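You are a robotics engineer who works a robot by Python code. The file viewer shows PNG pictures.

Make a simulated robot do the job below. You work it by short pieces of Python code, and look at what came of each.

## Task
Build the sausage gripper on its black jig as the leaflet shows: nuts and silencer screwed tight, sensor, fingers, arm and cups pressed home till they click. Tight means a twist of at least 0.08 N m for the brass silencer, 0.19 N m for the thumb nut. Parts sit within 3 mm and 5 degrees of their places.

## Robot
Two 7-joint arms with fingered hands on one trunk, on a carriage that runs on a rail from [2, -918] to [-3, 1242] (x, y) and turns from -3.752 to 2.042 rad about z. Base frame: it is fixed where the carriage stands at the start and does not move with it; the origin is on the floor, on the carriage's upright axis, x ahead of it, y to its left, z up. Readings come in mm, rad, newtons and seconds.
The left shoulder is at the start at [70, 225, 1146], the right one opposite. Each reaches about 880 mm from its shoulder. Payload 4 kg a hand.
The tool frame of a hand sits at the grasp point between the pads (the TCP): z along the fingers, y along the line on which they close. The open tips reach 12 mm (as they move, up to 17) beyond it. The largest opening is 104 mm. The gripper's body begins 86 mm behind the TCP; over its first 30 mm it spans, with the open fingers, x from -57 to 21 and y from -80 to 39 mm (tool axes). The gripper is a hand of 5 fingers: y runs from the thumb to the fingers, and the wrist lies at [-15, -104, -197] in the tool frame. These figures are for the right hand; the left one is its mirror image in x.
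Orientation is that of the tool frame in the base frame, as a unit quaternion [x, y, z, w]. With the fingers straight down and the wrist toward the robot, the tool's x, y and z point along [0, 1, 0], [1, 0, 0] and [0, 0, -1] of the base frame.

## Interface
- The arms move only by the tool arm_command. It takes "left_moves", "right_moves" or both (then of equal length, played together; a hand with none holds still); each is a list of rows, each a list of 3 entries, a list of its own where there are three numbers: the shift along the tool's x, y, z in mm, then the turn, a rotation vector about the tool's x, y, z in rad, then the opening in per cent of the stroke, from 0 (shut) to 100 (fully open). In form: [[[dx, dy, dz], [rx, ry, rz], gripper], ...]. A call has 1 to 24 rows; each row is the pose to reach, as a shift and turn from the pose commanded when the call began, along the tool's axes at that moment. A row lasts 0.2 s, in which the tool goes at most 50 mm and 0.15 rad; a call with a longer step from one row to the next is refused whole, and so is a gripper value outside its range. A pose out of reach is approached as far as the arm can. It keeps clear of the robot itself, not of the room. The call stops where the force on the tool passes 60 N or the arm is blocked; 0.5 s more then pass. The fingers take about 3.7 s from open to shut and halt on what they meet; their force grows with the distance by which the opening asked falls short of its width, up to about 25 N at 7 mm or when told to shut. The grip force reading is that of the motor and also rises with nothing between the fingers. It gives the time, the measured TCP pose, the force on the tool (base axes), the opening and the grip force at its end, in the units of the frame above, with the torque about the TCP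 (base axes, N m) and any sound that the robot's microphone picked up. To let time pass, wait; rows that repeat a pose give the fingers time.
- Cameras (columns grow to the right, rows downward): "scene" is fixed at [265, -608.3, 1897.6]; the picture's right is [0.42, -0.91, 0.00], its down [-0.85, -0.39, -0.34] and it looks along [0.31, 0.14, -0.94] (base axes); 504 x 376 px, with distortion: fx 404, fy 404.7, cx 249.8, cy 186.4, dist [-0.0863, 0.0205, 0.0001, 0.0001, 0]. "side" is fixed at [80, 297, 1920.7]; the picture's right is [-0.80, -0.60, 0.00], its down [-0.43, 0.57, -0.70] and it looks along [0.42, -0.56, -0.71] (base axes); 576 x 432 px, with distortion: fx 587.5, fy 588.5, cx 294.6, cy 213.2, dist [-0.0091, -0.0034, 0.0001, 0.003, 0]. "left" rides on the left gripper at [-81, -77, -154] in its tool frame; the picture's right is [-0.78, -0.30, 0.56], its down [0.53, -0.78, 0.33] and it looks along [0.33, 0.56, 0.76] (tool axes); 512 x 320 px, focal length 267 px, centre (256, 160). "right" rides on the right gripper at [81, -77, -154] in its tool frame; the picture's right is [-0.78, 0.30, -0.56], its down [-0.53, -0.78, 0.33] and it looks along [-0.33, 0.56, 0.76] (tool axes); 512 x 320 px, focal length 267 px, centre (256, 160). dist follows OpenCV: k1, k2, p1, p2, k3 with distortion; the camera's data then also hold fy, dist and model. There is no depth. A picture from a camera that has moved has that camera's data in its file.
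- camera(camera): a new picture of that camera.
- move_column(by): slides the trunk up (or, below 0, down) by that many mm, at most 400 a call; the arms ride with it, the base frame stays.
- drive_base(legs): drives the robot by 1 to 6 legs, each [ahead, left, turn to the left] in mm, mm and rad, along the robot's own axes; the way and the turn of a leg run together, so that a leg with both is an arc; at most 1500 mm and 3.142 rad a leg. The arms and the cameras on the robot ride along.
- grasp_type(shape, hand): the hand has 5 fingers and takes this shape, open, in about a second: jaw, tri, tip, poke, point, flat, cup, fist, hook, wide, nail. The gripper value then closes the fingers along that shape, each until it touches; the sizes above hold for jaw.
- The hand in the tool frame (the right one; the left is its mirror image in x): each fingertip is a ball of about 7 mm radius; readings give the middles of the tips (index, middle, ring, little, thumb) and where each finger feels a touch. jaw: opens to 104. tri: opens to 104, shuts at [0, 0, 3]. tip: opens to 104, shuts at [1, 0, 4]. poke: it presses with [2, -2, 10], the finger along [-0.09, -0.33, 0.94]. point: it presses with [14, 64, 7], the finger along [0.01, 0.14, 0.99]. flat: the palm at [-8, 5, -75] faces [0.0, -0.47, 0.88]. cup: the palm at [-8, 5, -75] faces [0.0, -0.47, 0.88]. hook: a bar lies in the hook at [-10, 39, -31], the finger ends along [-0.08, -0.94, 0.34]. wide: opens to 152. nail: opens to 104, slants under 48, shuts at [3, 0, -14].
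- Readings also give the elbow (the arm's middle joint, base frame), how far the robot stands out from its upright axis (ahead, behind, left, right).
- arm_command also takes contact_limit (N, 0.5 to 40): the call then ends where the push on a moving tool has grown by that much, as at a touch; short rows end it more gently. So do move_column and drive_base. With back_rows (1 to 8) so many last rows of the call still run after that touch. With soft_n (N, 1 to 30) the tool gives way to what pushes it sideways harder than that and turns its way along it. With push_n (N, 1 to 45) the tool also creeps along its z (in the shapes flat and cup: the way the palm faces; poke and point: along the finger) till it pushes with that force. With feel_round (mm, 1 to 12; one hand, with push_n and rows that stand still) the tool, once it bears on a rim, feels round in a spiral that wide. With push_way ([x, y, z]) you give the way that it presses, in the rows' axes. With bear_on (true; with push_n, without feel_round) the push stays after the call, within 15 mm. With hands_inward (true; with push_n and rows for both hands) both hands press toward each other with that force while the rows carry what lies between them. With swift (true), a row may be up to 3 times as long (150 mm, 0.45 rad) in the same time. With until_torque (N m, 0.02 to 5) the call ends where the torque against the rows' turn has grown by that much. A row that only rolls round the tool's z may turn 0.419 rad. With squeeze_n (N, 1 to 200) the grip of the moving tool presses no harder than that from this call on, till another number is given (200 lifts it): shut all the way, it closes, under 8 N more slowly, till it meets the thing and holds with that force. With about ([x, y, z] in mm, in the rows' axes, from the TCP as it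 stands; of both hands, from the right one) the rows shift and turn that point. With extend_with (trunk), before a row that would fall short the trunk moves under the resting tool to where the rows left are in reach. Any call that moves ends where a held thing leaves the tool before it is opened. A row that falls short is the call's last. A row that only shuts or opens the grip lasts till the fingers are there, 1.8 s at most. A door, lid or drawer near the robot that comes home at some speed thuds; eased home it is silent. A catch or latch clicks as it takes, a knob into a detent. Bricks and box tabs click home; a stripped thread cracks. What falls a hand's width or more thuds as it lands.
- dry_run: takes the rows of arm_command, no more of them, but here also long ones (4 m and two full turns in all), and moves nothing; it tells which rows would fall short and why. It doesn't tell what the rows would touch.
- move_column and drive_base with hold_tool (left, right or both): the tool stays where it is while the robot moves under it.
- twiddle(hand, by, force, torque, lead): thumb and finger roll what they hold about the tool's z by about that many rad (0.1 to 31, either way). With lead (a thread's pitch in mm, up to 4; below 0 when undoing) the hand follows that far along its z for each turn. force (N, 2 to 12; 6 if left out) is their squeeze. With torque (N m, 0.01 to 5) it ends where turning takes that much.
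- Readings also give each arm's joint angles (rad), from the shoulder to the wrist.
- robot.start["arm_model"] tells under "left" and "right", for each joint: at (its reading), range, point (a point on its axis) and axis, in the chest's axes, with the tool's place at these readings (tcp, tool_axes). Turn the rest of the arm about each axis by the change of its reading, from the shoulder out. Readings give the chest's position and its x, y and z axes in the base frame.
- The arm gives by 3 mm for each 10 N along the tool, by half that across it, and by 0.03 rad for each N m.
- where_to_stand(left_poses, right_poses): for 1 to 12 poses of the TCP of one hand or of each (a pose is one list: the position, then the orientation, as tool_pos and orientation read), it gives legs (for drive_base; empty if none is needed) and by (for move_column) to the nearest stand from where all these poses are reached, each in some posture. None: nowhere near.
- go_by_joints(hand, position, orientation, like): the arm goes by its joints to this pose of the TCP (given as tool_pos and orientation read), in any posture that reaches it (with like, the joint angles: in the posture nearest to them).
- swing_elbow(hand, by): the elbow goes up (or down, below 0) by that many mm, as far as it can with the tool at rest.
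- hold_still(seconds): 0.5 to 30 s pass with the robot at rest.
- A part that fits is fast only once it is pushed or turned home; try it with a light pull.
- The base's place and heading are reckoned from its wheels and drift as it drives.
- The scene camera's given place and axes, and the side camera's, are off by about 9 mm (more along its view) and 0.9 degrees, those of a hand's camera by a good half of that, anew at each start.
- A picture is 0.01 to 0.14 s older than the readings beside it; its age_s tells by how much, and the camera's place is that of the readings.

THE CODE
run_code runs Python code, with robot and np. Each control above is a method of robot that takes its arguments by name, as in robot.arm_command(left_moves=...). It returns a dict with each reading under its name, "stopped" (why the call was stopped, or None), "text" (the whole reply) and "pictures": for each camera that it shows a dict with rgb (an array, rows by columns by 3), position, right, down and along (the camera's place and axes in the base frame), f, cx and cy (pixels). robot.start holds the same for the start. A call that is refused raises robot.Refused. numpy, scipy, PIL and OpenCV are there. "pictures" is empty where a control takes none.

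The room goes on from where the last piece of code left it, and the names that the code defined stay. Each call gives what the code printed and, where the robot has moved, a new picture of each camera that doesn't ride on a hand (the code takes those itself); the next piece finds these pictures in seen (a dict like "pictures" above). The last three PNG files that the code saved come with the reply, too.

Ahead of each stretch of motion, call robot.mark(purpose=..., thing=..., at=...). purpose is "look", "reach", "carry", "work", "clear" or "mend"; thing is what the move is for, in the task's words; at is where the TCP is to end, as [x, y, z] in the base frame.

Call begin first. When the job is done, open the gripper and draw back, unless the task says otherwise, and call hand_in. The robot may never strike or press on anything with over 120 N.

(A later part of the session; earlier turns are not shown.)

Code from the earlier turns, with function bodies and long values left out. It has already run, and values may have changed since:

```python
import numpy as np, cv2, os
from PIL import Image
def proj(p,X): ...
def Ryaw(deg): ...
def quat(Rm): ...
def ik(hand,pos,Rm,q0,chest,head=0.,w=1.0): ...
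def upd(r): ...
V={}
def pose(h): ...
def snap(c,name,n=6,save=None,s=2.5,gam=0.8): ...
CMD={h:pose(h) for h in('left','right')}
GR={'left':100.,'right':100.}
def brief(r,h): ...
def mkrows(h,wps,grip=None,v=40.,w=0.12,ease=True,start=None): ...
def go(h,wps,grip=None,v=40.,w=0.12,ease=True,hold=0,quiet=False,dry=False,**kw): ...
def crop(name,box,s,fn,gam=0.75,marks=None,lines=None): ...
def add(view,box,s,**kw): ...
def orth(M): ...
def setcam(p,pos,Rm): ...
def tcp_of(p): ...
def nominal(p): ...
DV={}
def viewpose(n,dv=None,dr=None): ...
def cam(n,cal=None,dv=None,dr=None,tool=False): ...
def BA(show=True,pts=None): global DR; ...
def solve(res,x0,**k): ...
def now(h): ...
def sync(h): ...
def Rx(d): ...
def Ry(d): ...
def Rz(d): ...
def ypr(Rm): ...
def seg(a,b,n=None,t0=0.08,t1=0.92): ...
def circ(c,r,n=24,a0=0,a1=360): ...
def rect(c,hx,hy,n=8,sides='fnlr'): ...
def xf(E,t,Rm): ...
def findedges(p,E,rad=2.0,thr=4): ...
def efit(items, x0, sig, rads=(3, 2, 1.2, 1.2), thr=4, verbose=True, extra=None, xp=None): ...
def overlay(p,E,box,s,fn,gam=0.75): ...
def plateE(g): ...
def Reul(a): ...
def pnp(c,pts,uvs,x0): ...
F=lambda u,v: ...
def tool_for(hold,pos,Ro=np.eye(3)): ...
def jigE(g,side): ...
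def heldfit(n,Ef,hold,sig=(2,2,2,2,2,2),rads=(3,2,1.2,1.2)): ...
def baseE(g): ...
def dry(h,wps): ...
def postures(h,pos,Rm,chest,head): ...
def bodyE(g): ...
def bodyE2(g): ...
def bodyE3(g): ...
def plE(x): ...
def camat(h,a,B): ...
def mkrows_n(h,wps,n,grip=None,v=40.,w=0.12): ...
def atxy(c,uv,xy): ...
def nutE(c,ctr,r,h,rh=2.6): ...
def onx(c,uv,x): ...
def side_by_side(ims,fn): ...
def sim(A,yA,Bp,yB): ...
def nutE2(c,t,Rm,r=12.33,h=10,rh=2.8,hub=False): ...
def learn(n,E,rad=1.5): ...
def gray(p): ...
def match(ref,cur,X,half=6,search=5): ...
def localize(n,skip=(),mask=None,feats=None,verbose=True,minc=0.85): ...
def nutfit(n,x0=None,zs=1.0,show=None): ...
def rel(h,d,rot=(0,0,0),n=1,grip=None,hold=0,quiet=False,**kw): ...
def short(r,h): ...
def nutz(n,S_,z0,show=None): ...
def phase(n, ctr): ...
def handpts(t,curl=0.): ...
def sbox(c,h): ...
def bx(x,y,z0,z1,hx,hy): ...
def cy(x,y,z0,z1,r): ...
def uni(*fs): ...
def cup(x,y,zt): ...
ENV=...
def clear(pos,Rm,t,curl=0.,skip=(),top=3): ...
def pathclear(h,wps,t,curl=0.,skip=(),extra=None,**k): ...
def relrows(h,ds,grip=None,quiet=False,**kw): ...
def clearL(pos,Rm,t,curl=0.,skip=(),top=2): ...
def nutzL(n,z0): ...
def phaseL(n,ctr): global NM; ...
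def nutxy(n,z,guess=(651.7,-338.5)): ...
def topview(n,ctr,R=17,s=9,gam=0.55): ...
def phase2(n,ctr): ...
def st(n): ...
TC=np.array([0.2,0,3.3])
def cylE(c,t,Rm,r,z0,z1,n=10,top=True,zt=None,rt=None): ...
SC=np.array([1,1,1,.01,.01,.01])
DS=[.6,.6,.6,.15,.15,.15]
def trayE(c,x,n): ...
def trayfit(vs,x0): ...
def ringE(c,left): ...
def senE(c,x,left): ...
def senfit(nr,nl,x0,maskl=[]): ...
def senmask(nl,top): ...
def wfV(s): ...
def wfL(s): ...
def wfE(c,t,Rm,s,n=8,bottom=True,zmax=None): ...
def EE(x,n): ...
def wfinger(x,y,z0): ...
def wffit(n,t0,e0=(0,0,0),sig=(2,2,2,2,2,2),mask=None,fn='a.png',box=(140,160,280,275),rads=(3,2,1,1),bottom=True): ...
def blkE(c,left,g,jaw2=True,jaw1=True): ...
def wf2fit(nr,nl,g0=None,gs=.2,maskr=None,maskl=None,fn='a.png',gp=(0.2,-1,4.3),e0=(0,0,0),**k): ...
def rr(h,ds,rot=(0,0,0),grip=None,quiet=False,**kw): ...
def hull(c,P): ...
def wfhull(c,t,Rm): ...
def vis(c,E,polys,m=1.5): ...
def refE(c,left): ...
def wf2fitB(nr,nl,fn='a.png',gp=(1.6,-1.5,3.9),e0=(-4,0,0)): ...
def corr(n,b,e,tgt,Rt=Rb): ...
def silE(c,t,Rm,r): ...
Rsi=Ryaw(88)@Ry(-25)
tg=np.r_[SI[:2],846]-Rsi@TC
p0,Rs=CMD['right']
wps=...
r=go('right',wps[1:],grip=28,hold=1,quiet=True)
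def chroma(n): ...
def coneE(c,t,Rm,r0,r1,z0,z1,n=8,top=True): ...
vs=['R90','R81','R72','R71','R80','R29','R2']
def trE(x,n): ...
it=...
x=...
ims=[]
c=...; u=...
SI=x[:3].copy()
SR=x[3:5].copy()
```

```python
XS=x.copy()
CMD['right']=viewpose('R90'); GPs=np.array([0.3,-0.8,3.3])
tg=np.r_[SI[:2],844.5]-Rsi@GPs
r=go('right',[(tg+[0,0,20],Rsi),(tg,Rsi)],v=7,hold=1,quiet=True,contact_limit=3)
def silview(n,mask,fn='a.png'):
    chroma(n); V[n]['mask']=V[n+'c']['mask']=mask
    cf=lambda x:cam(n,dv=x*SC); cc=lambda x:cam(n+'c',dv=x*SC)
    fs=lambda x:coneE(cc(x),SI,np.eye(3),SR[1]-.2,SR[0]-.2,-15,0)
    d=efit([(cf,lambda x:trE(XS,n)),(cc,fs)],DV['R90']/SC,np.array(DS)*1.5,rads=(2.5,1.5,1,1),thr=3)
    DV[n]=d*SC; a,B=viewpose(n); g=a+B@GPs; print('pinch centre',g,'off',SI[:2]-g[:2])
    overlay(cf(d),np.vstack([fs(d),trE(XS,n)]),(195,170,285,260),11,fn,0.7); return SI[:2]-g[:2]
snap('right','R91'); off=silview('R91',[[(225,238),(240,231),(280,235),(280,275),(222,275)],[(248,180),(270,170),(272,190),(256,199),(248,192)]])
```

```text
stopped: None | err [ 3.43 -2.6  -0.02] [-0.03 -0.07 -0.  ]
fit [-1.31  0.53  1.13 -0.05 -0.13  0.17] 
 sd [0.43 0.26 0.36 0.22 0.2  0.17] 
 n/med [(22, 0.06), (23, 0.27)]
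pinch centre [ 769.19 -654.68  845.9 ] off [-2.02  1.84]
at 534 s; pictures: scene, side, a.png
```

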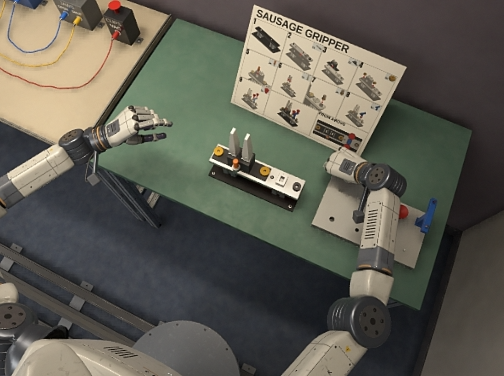

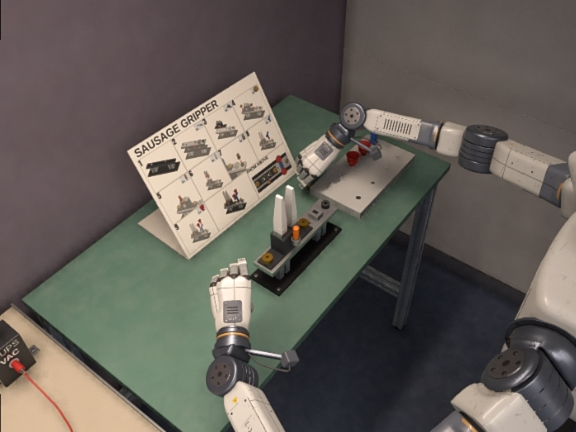

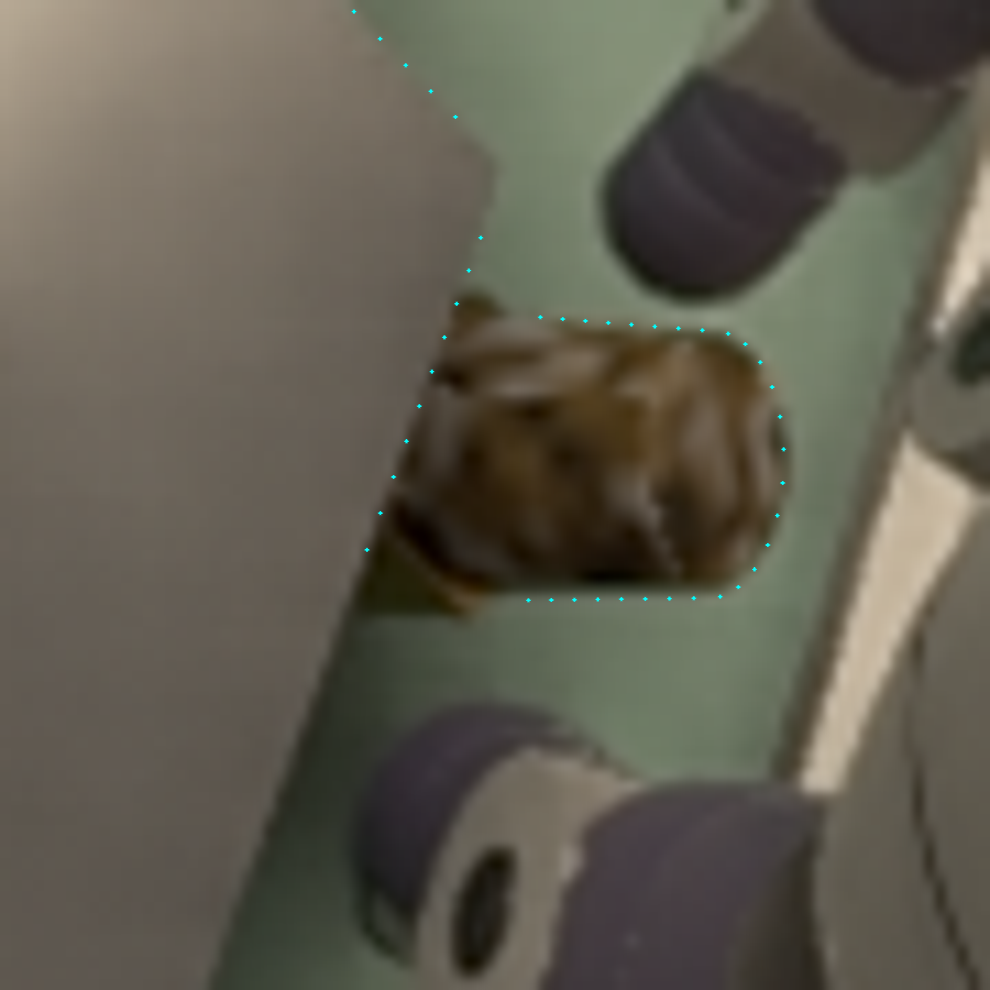

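```python
r=relrows('right',[[-1.6,1.3,-0.9]]*2,grip=24)
SMK=[[(225,236),(240,229),(280,233),(280,275),(222,275)],[(247,180),(270,170),(272,190),(256,201),(247,194)]]
snap('right','R92'); off=silview('R92',SMK)
```

```text
time: 534.5 | tool_pos: [767.7, -653.3, 845.7] | force: [-0.5, -0.7, -0.2] | moment: [0.0, -0.02, -0.01] | opening: 22.1 | grip_force: 0.0 | shape: tip | fingertips: [[0.7, 18.6, 4.2], [-8.7, -4.7, -47.4], [-24.6, -7.4, -55.8], [-36.5, -7.3, -62.1], [0.0, -19.7, 2.5]]
fit [-0.98  0.14  1.98 -0.01 -0.14  0.15] 
 sd [0.42 0.25 0.34 0.22 0.2  0.17] 
 n/med [(22, 0.12), (24, 0.27)]
pinch centre [ 768.27 -653.63  845.02] off [-1.1  0.8]
at 535 s; pictures: scene, side, a.png
```

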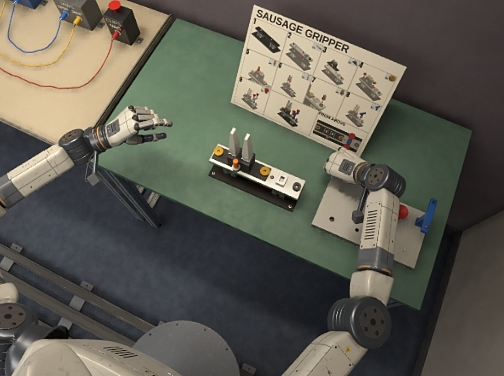

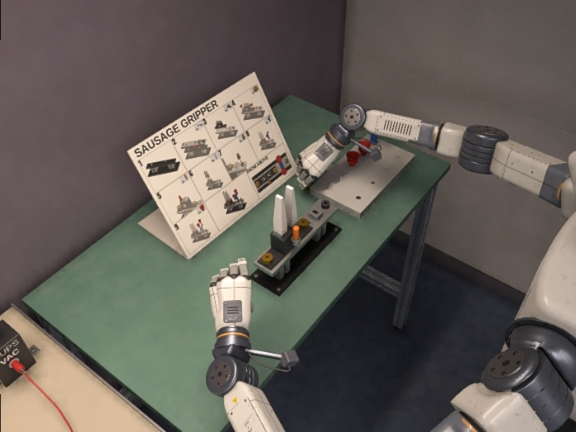

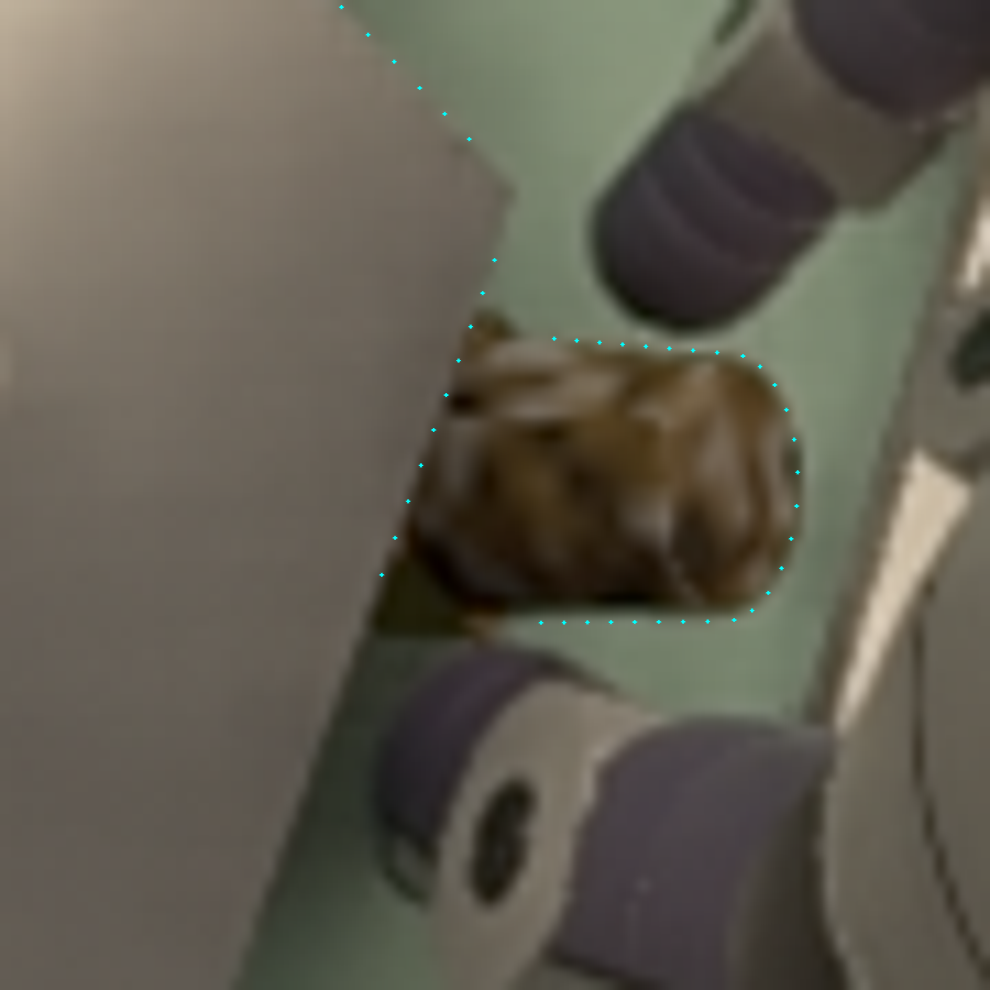

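```python
p,Rm=pose('right'); d=(Rm.T@[-0.9,0.7,0]).tolist()
r=upd(robot.arm_command(right_moves=[[d,[0,0,0],24]]+[[d,[0,0,0],0]]*5,squeeze_n=6)); GR['right']=0; short(r,'right')
snap('right','R93'); off=silview('R93',[[(225,230),(240,222),(280,228),(280,275),(222,275)],[(244,180),(270,170),(272,190),(260,205),(244,205)]])
```

```text
time: 536.5 | tool_pos: [766.0, -651.7, 847.1] | force: [0.0, 0.0, -0.4] | mean force: [-0.21, 0.18, 0.2] | moment: [-0.03, -0.01, 0.0] | opening: 12.1 | grip_force: 6.3 | shape: tip | fingertips: [[1.2, 13.1, 4.2], [-7.8, -2.2, -56.6], [-25.3, -5.7, -64.3], [-36.3, -5.5, -68.4], [0.4, -14.1, 3.9]] | touch: [[0.6, 8.0, 4.1], -, -, -, [1.9, -8.5, 3.0]]
fit [-0.72 -0.23  1.32  0.03 -0.03 -0.01] 
 sd [0.54 0.36 0.46 0.22 0.21 0.2 ] 
 n/med [(22, 0.11), (6, 0.38)]
pinch centre [ 767.   -652.6   845.37] off [ 0.16 -0.24]
at 537 s; pictures: scene, side, a.png
```

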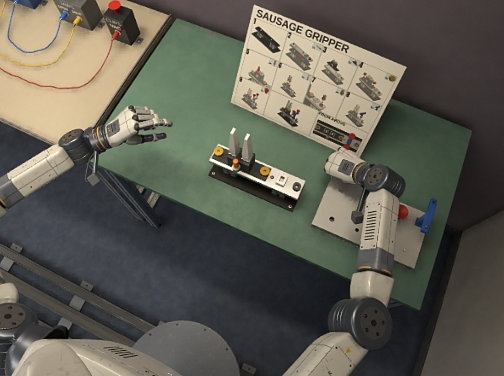

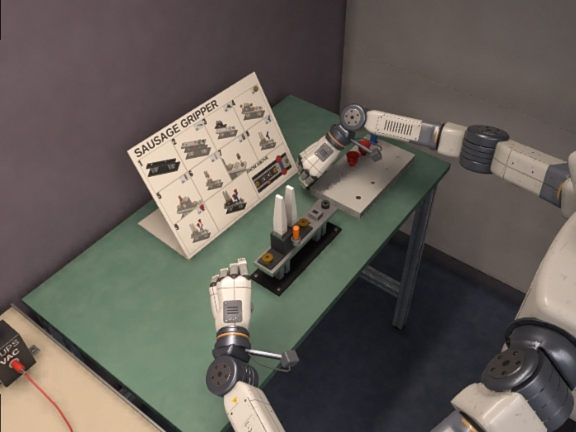

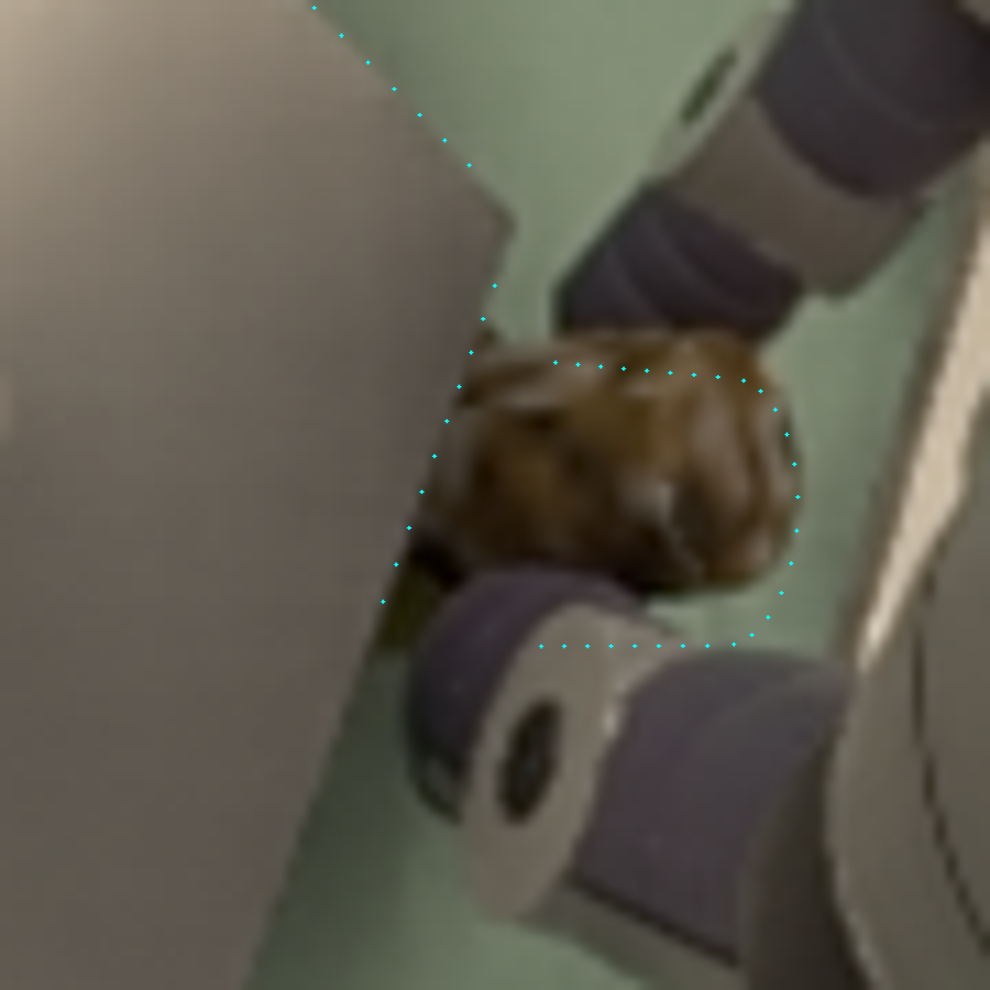

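```python
PT=np.array([650.5,-566.3,904.]); del ENV['sil']
sync('right'); p0,Rs=CMD['right']
pe=PT+[0,0,25.5]-Rsi@GPs
robot.mark(purpose='carry',thing='brass silencer',at=(pe-[0,0,3]).tolist())
wps=[(p0+[0.5,0,12],Rsi),(p0+[0,0,45],Rsi),(pe+[30,-24,26],Rsi),(pe+[0,0,9],Rsi)]
print(pathclear('right',wps,14,1.))
r=go('right',wps,v=16,hold=2,quiet=True); short(r,'right')
snap('right','R94',save='a.png'); snap('left','L94'); DV['L94']=DV['L61']
side_by_side([crop('R94',(175,170,285,260),10,None,0.7),crop('L94',(430,120,500,195),12,None,0.7)],'b.png')
```

```text
((9.0, 'tray', 'thumb'), [767.0, -652.0, 853.0])
stopped: None | err [-0.91 -1.14 -0.22] [0.38 0.28 0.32]
time: 539.8 | tool_pos: [648.5, -566.6, 941.4] | force: [0.3, -0.7, -0.4] | mean force: [-0.35, 0.01, -0.26] | moment: [0.0, 0.02, -0.02] | opening: 12.1 | grip_force: 5.6 | shape: tip | fingertips: [[1.2, 13.1, 4.2], [-8.3, -3.1, -59.3], [-25.4, -5.2, -65.1], [-36.8, -4.7, -71.4], [0.4, -14.1, 3.9]] | touch: [[0.8, 8.3, 3.9], -, -, -, [1.9, -8.6, 3.4]]
at 540 s; pictures: scene, side, a.png, b.png
```

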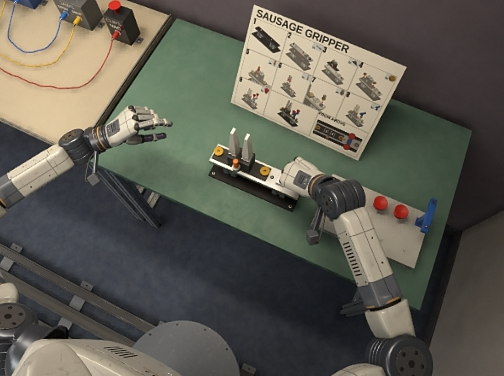

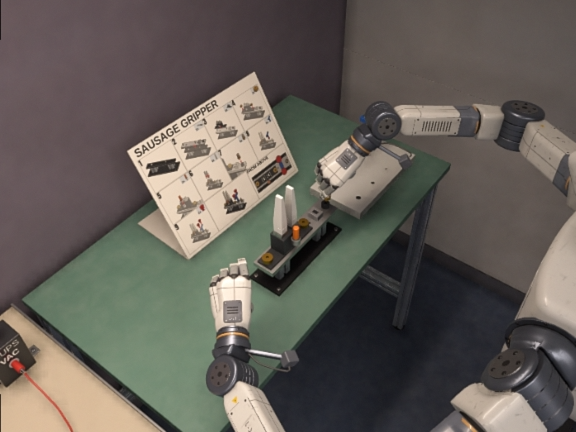

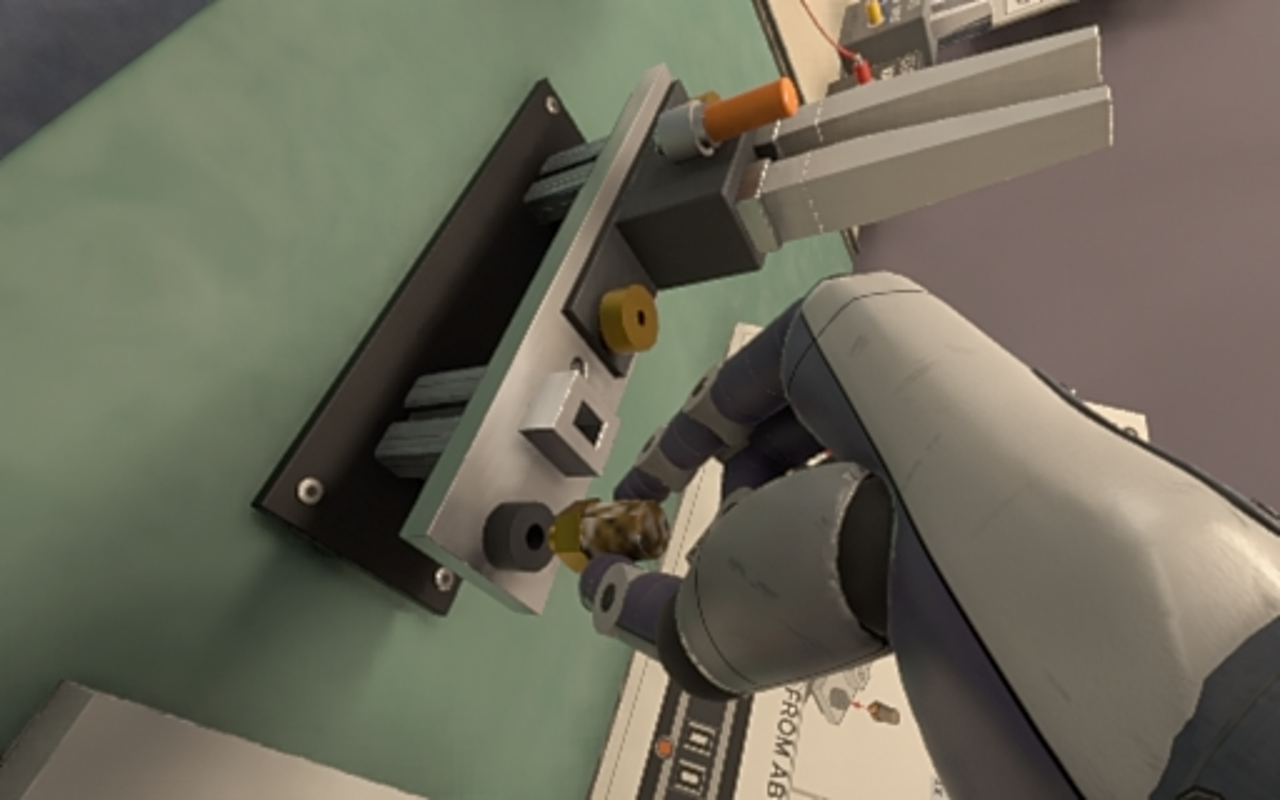

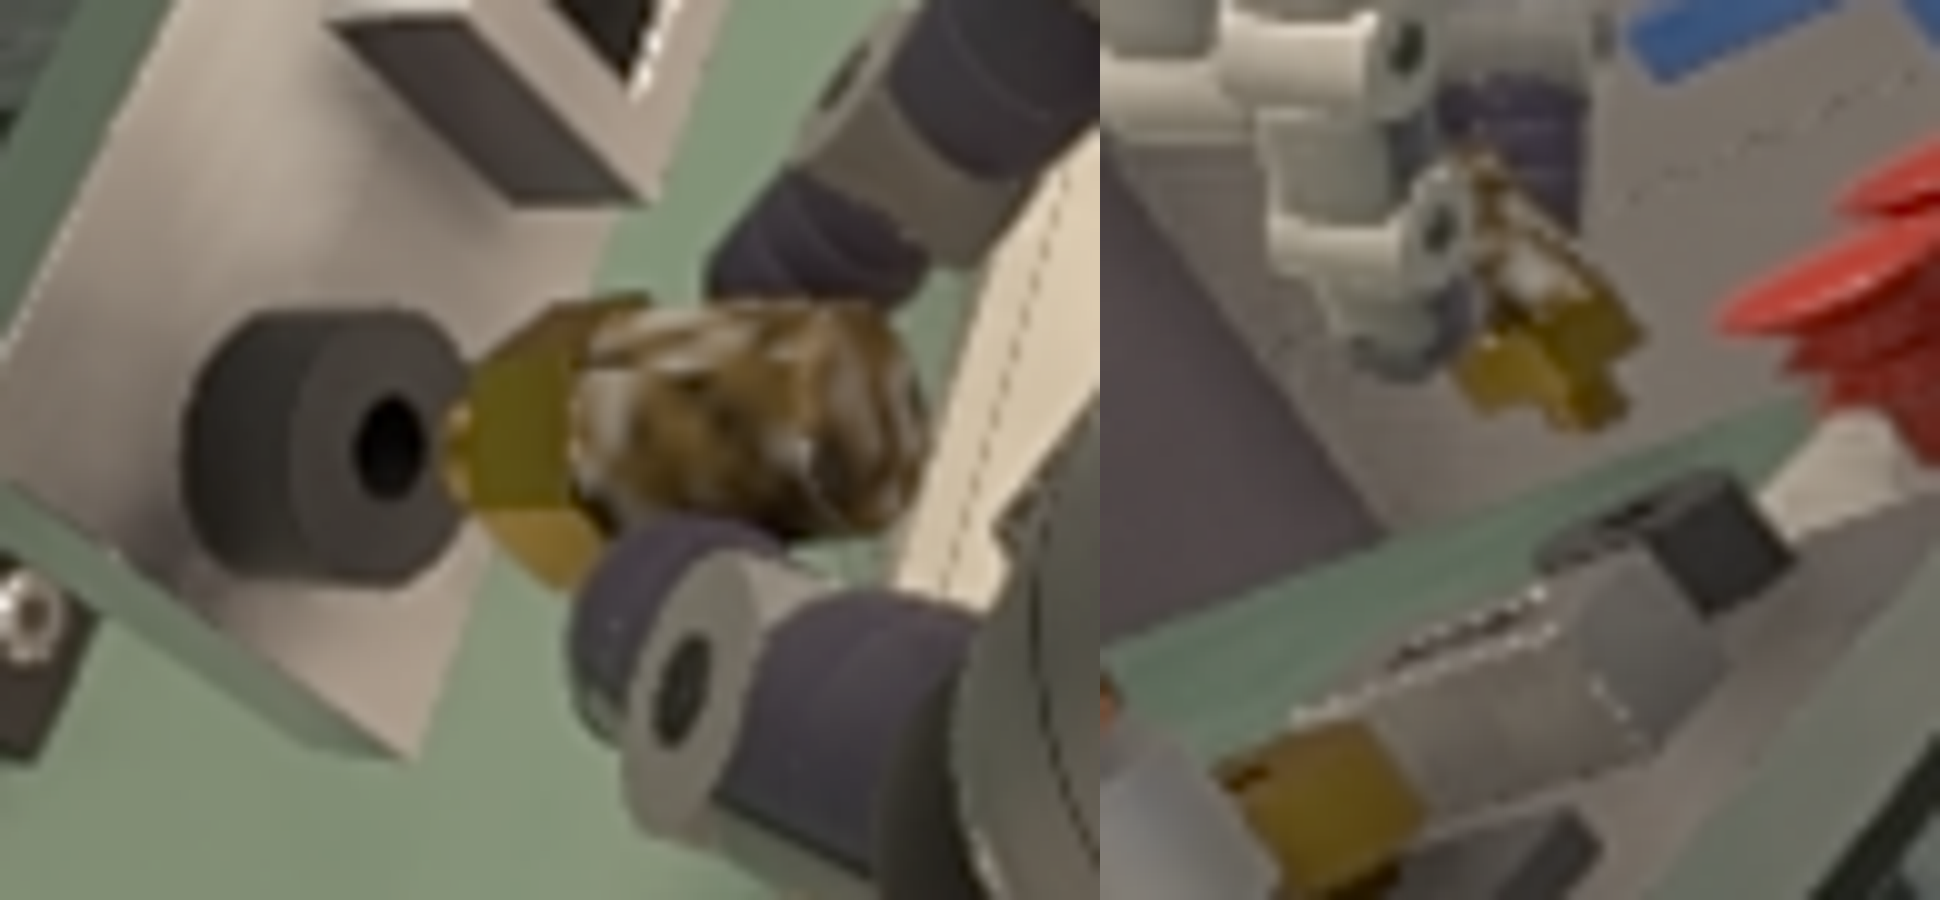

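```python
def hexE(c,t,Rm,Rh,z0,z1,n=5,top=True):
    o=Rm.T@(c['position']-t); P=[np.array([Rh*np.cos(k*np.pi/3),Rh*np.sin(k*np.pi/3)]) for k in range(7)]; E=[]; vv=set()
    for k in range(6):
        m=(P[k]+P[k+1])/2
        if (o[:2]-m)@m>0:
            E.append(seg(np.r_[P[k],z0],np.r_[P[k+1],z0],n,.15,.85)); vv|={k,(k+1)%6}
    for k in sorted(vv): E.append(seg(np.r_[P[k],z0],np.r_[P[k],z1],n,.15,.85))
    return np.vstack(E)
def silR(x): return Reul([0,x[4],x[5]])@Rz(x[3])
def portE(c,left):
    d=c['position']-PT; a=np.degrees(np.arctan2(d[1],d[0]))
    if left: return np.vstack([cylE(c,PT,np.eye(3),11,-12,0,6,top=False)[6:],circ(PT,11,12,a+100,a+260),circ(PT-[0,0,12.7],11,5,a+20,a+80)])
    return np.vstack([cylE(c,PT,np.eye(3),11,-12,0,8,top=False),circ(PT,4.3,16),circ(PT,11,24,a-115,a+115),circ(PT-[0,0,12.7],11,14,a-80,a+80)])
RMS=[[(231,232),(234,224),(243,220),(253,222),(262,228),(285,228),(285,280),(228,280)]]
def sil2(nr,nl,x0,g0,gs=.01,maskl=(),maskr=(),fn='a.png',rads=(3,2,1.2,1),pmask=True):
    V[nr]['mask']=RMS+list(maskr); V[nl]['mask']=list(maskl); V[nr]['eg']=V[nl]['eg']=0.7
    cr=lambda x:cam(nr,dv=x[6:12]*SC); cl=lambda x:cam(nl,dv=x[12:18]*SC)
    xi=np.r_[x0,DV.get(nr,np.zeros(6))/SC,DV['L61']/SC,g0]; xp=xi.copy(); xp[6:12]=0
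    def body(c,x,left,ci):
        rt,z1,Rh,z2,r0,r1,z3=x[18:]; Rm=silR(x); t=x[:3]
        o=Rm.T@(c['position']-t); a=np.degrees(np.arctan2(o[1],o[0]))
        E=[xf(hexE(ci,xi[:3],silR(xi),Rh,z1,z2),t,Rm),coneE(c,t,Rm,r0,r1,z2,z3,10,top=not left),xf(circ((0,0,0),rt,6,a-(60 if left else 45),a+(60 if left else 45)),t,Rm)]
        if left: E.append(cylE(c,t,Rm,rt,0,4,3,top=False))
        return np.vstack(E)
    hp=lambda c:hull(c,np.vstack([circ((0,0,z),r,12)[:,:3] for z,r in((0,4),(6,10.4),(14,10.4),(36,7.5))])@silR(xi).T+xi[:3])
    kr=vis(cr(xi),portE(cr(xi),0),[hp(cr(xi))],1); kl=vis(cl(xi),portE(cl(xi),1),[hp(cl(xi))],1)
    fr=lambda x:np.vstack([portE(cr(x),0)[kr],body(cr(x),x,0,cr(xi))]); fl=lambda x:np.vstack([portE(cl(x),1)[kl],body(cl(x),x,1,cl(xi))])
    x=efit([(cr,fr),(cl,fl)],xi,np.r_[3,3,3,10,8,8,DS,DS,np.ones(7)*gs],xp=xp,rads=rads,thr=3,verbose=False)
    DV[nr]=x[6:12]*SC; DV[nl]=x[12:18]*SC
    print('bottom-port',x[:3]-PT,'spin,tilts',x[3:6],'\n dv',x[6:18],'\n g',x[18:]); a,B=viewpose(nr); print('grip pt in tool',B.T@(x[:3]+silR(x)@[0,0,25.5]-a))
    side_by_side([overlay(cr(x),fr(x),(180,175,280,255),10,None),overlay(cl(x),fl(x),(430,115,510,195),10,None)],fn); return x
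LM94=[[(430,110),(475,110),(475,135),(462,131),(463,146),(458,152),(430,160)]]
x=sil2('R94','L94',[649.5,-569,913.5,-2,0,-5],[4,6,10.4,14,8.8,7.5,36],gs=.7,maskl=LM94,fn='f.png')
```

```text
Traceback (most recent call last):
  File "code156", line 28, in sil2
    x=efit([(cr,fr),(cl,fl)],xi,np.r_[3,3,3,10,8,8,DS,DS,np.ones(7)*gs],xp=xp,rads=rads,thr=3,verbose=False)
  File "code17", line 39, in efit
    s=_ls(res,x,method='lm',x_scale='jac'); x=s.x
  File "code17", line 37, in res
    r=np.concatenate(rs(x)); r=np.sign(r)*np.sqrt(2.25*np.log1p(r*r/2.25))
                     ~~^^^
  File "code17", line 35, in rs
    def rs(x): return [((proj(gc(c,x),f(x)[:,:3])-m)*nr).sum(1)[g]/0.25 for (c,f),(m,nr,g) in zip(items,M)]
                         ~~~~~~~~~~~~~~~~~~~~~~~~^~
ValueError: operands could not be broadcast together with shapes (90,2) (80,2)
at 540 s; pictures: none, as the robot has not moved
```

View /workdir/runs/start0/f.png

```text
The path /workdir/runs/start0/f.png does not exist. Please provide a valid path.
```

```python
def hexE(c,t,Rm,Rh,z0,z1,n=5,top=True):
    o=Rm.T@(c['position']-t); P=[np.array([Rh*np.cos(k*np.pi/3),Rh*np.sin(k*np.pi/3)]) for k in range(7)]; E=[]; vv=set()
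    for k in range(6):
        m=(P[k]+P[k+1])/2*10.4/Rh
        if (o[:2]-m)@m>0:
            E.append(seg(np.r_[P[k],z0],np.r_[P[k+1],z0],n,.15,.85)); vv|={k,(k+1)%6}
    for k in sorted(vv): E.append(seg(np.r_[P[k],z0],np.r_[P[k],z1],n,.15,.85))
    return np.vstack(E)
x=sil2('R94','L94',[649.5,-569,913.5,-2,0,-5],[4,6,10.4,14,8.8,7.5,36],gs=.7,maskl=LM94,fn='f.png')
```

```text
bottom-port [-3.19 -1.52 11.64] spin,tilts [-4.76 -2.5  -3.32] 
 dv [-2.66 -0.17  0.87 -0.04  0.11  0.02 -1.15 -0.41  0.18 -0.14  0.05 -0.27] 
 g [ 3.86  7.32 10.32 13.99  9.09  7.3  35.57]
grip pt in tool [1.08 0.33 1.85]
at 540 s; pictures: f.png
```

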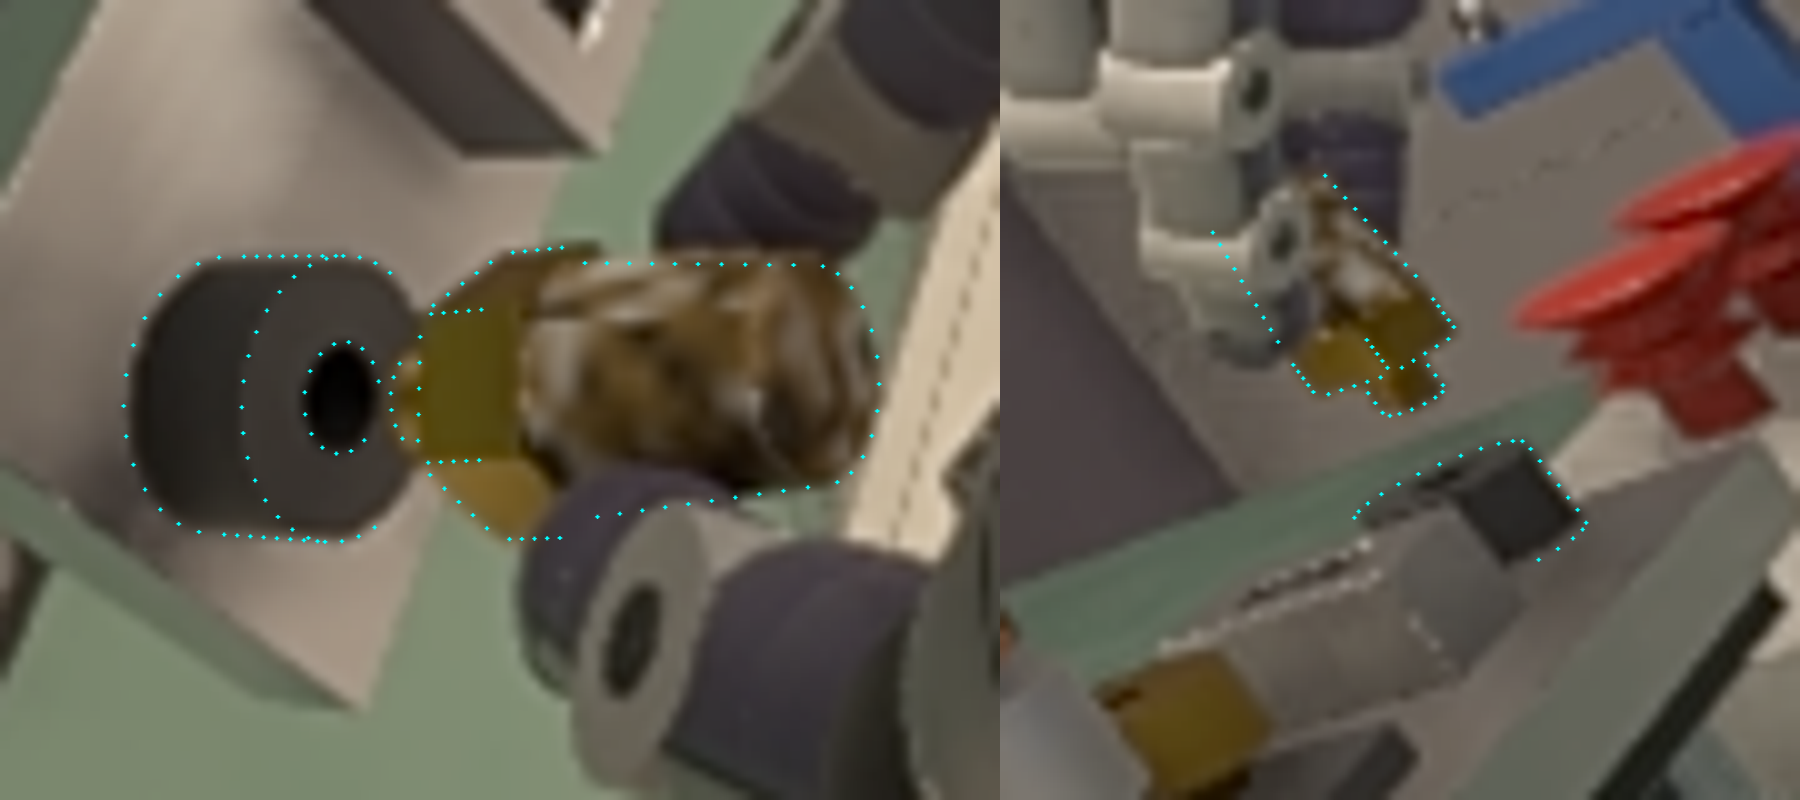

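View /workdir/runs/start0/f.png

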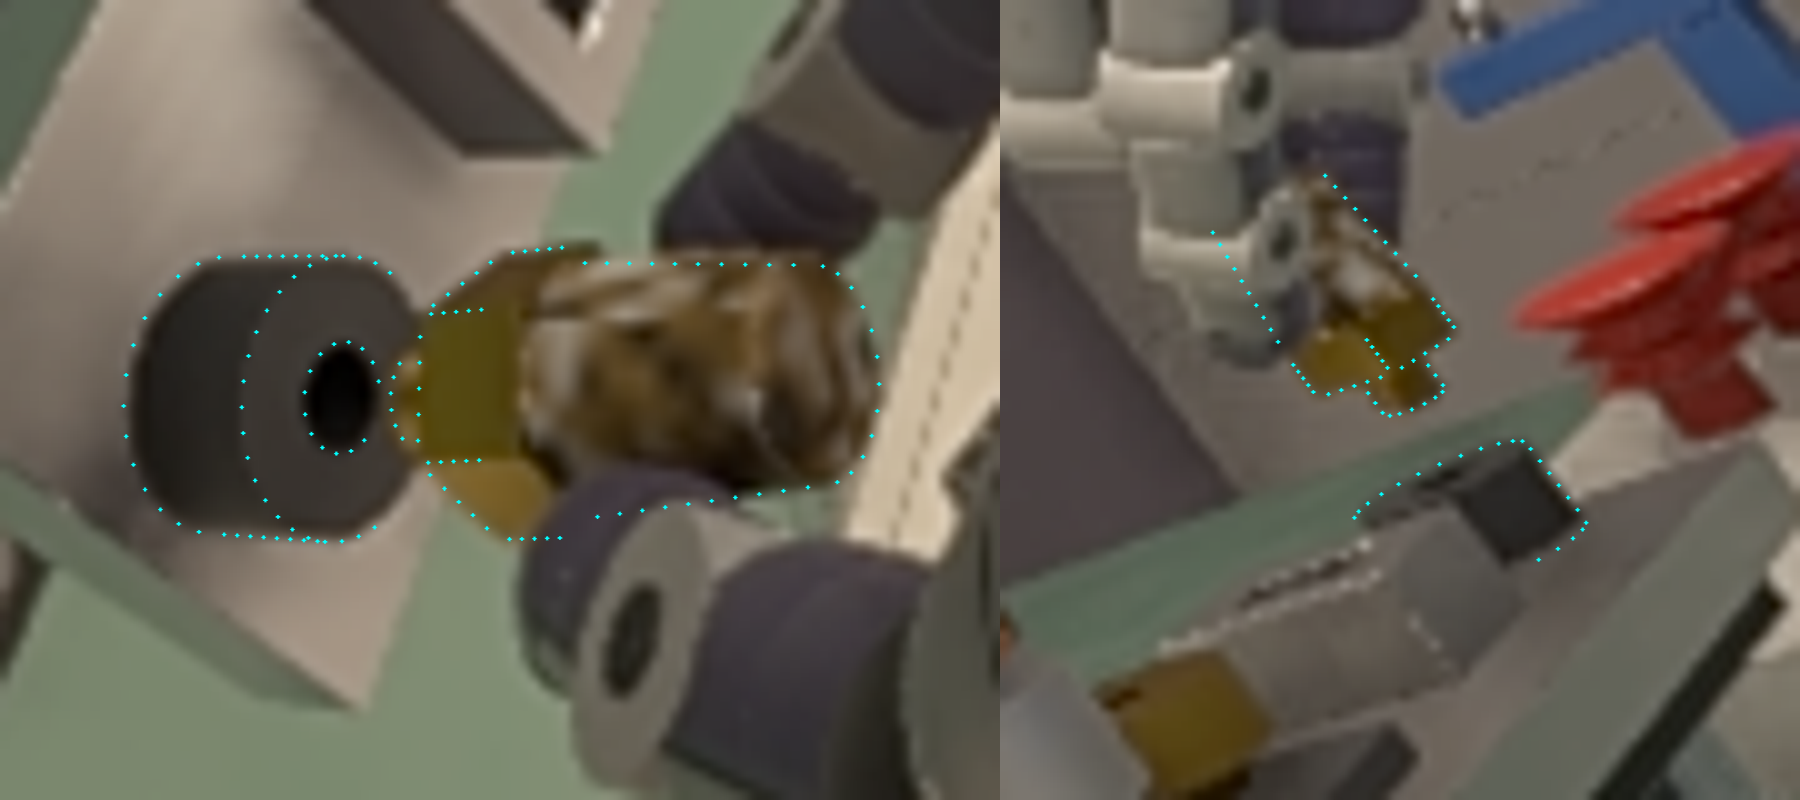

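```python
PT=np.array([652.0,-566.2,903.6])
for x0 in([649.,-568,915.2,-3,-3,-6],[649.,-568,915.2,-3,-1,-5]):
    DV['R94']=np.zeros(6)
    x=sil2('R94','L94',x0,[3.9,7.3,10.4,15.3,9,7.7,36],gs=.3,maskl=LM94,fn='f.png',rads=(2,1.5,1,1))
```

```text
bottom-port [-3.19 -1.75 11.62] spin,tilts [-4.51 -2.64 -4.77] 
 dv [-1.95 -0.43  1.36 -0.05  0.1   0.02 -0.49 -0.03  0.03 -0.08 -0.01 -0.12] 
 g [ 3.82  7.47 10.36 15.31  9.1   7.95 35.55]
grip pt in tool [0.85 1.12 3.02]
bottom-port [-3.17 -1.76 11.66] spin,tilts [-4.49 -2.72 -4.76] 
 dv [-1.93 -0.44  1.34 -0.05  0.1   0.02 -0.49 -0.02  0.04 -0.08 -0.01 -0.12] 
 g [ 3.82  7.44 10.37 15.31  9.14  7.93 35.55]
grip pt in tool [0.84 1.12 2.96]
at 540 s; pictures: f.png
```

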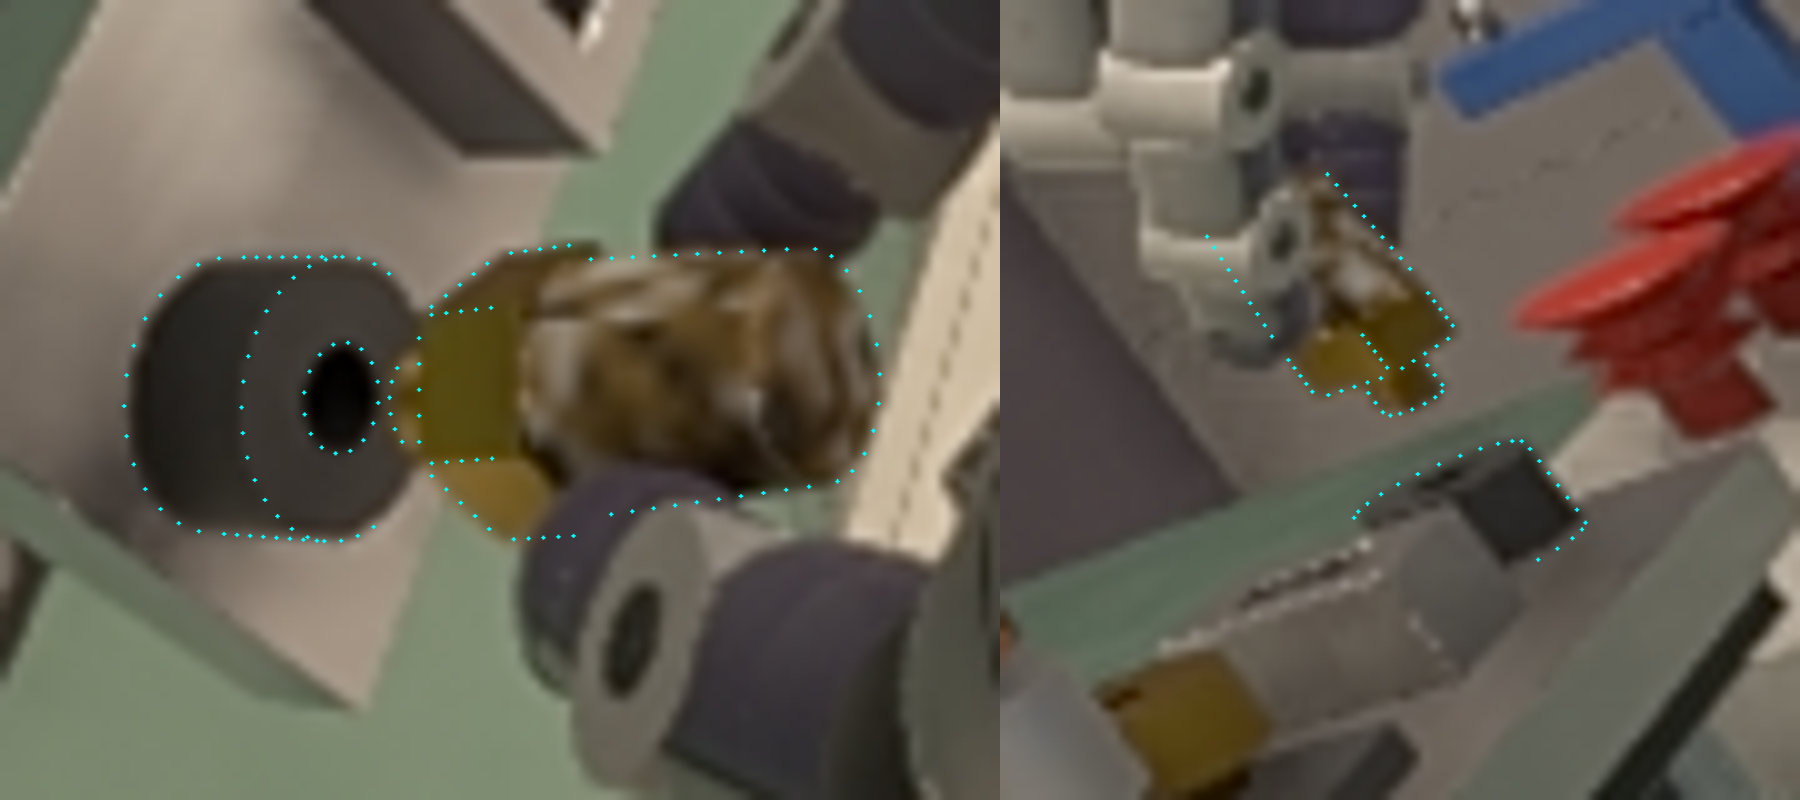

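```python
SG=x[18:].copy()
def hold_of(n,x):
    a,B=viewpose(n); return (B.T@(x[:3]-a),B.T@silR(x))
def sil_guess(n,H,dv):
    a,B=viewpose(n,dv=dv); Rm=B@H[1]; ax=Rm[:,2]; r_=-np.degrees(np.arcsin(ax[1])); p_=np.degrees(np.arctan2(ax[0],ax[2])); Z=Reul([0,p_,r_]).T@Rm
    return np.r_[a+B@H[0],np.degrees(np.arctan2(Z[1,0],Z[0,0])),p_,r_]
HS=hold_of('R94',x)
d,rot=corr('R94',x[:3],[0,x[4],x[5]],PT+[-0.3,-0.2,3.0],np.eye(3)); print(d,rot)
r=rel('right',d,rot=rot,n=3,hold=1)
snap('right','R95'); snap('left','L95'); DV['R95']=DV['R94'].copy()
def lmask(x):
    u=proj(cam('L94'),x[:3])[0]-proj(cam('L94'),PT+[-3.2,-1.75,11.6])[0]; return [(np.array(LM94[0])+u).tolist()]
g=sil_guess('R95',HS,DV['R95']); x=sil2('R95','L95',g,SG,maskl=lmask(g),fn='f.png')
```

```text
[ 4.22 -0.81 -8.62] [4.76 2.72 0.11]
time: 540.9 | tool_pos: [653.2, -567.1, 931.2] | force: [0.2, -0.5, -0.3] | moment: [-0.03, -0.01, 0.01] | opening: 12.0 | grip_force: 6.3 | shape: tip | fingertips: [[1.2, 13.1, 4.2], [-8.3, -3.1, -59.3], [-25.4, -5.2, -65.1], [-36.8, -4.7, -71.4], [1.1, -13.9, 2.8]] | touch: [[0.9, 7.4, 4.9], -, -, -, [2.2, -9.2, 2.6]]
bottom-port [-0.25 -0.3   0.76] spin,tilts [-5.54 -0.34 -0.29] 
 dv [-1.58 -0.17  1.6  -0.05  0.1   0.03 -0.55 -0.12 -0.49  0.06  0.   -0.14] 
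 g [ 3.82  7.44 10.37 15.31  9.14  7.93 35.54]
grip pt in tool [1.23 0.86 2.73]
at 541 s; pictures: scene, side, f.png
```

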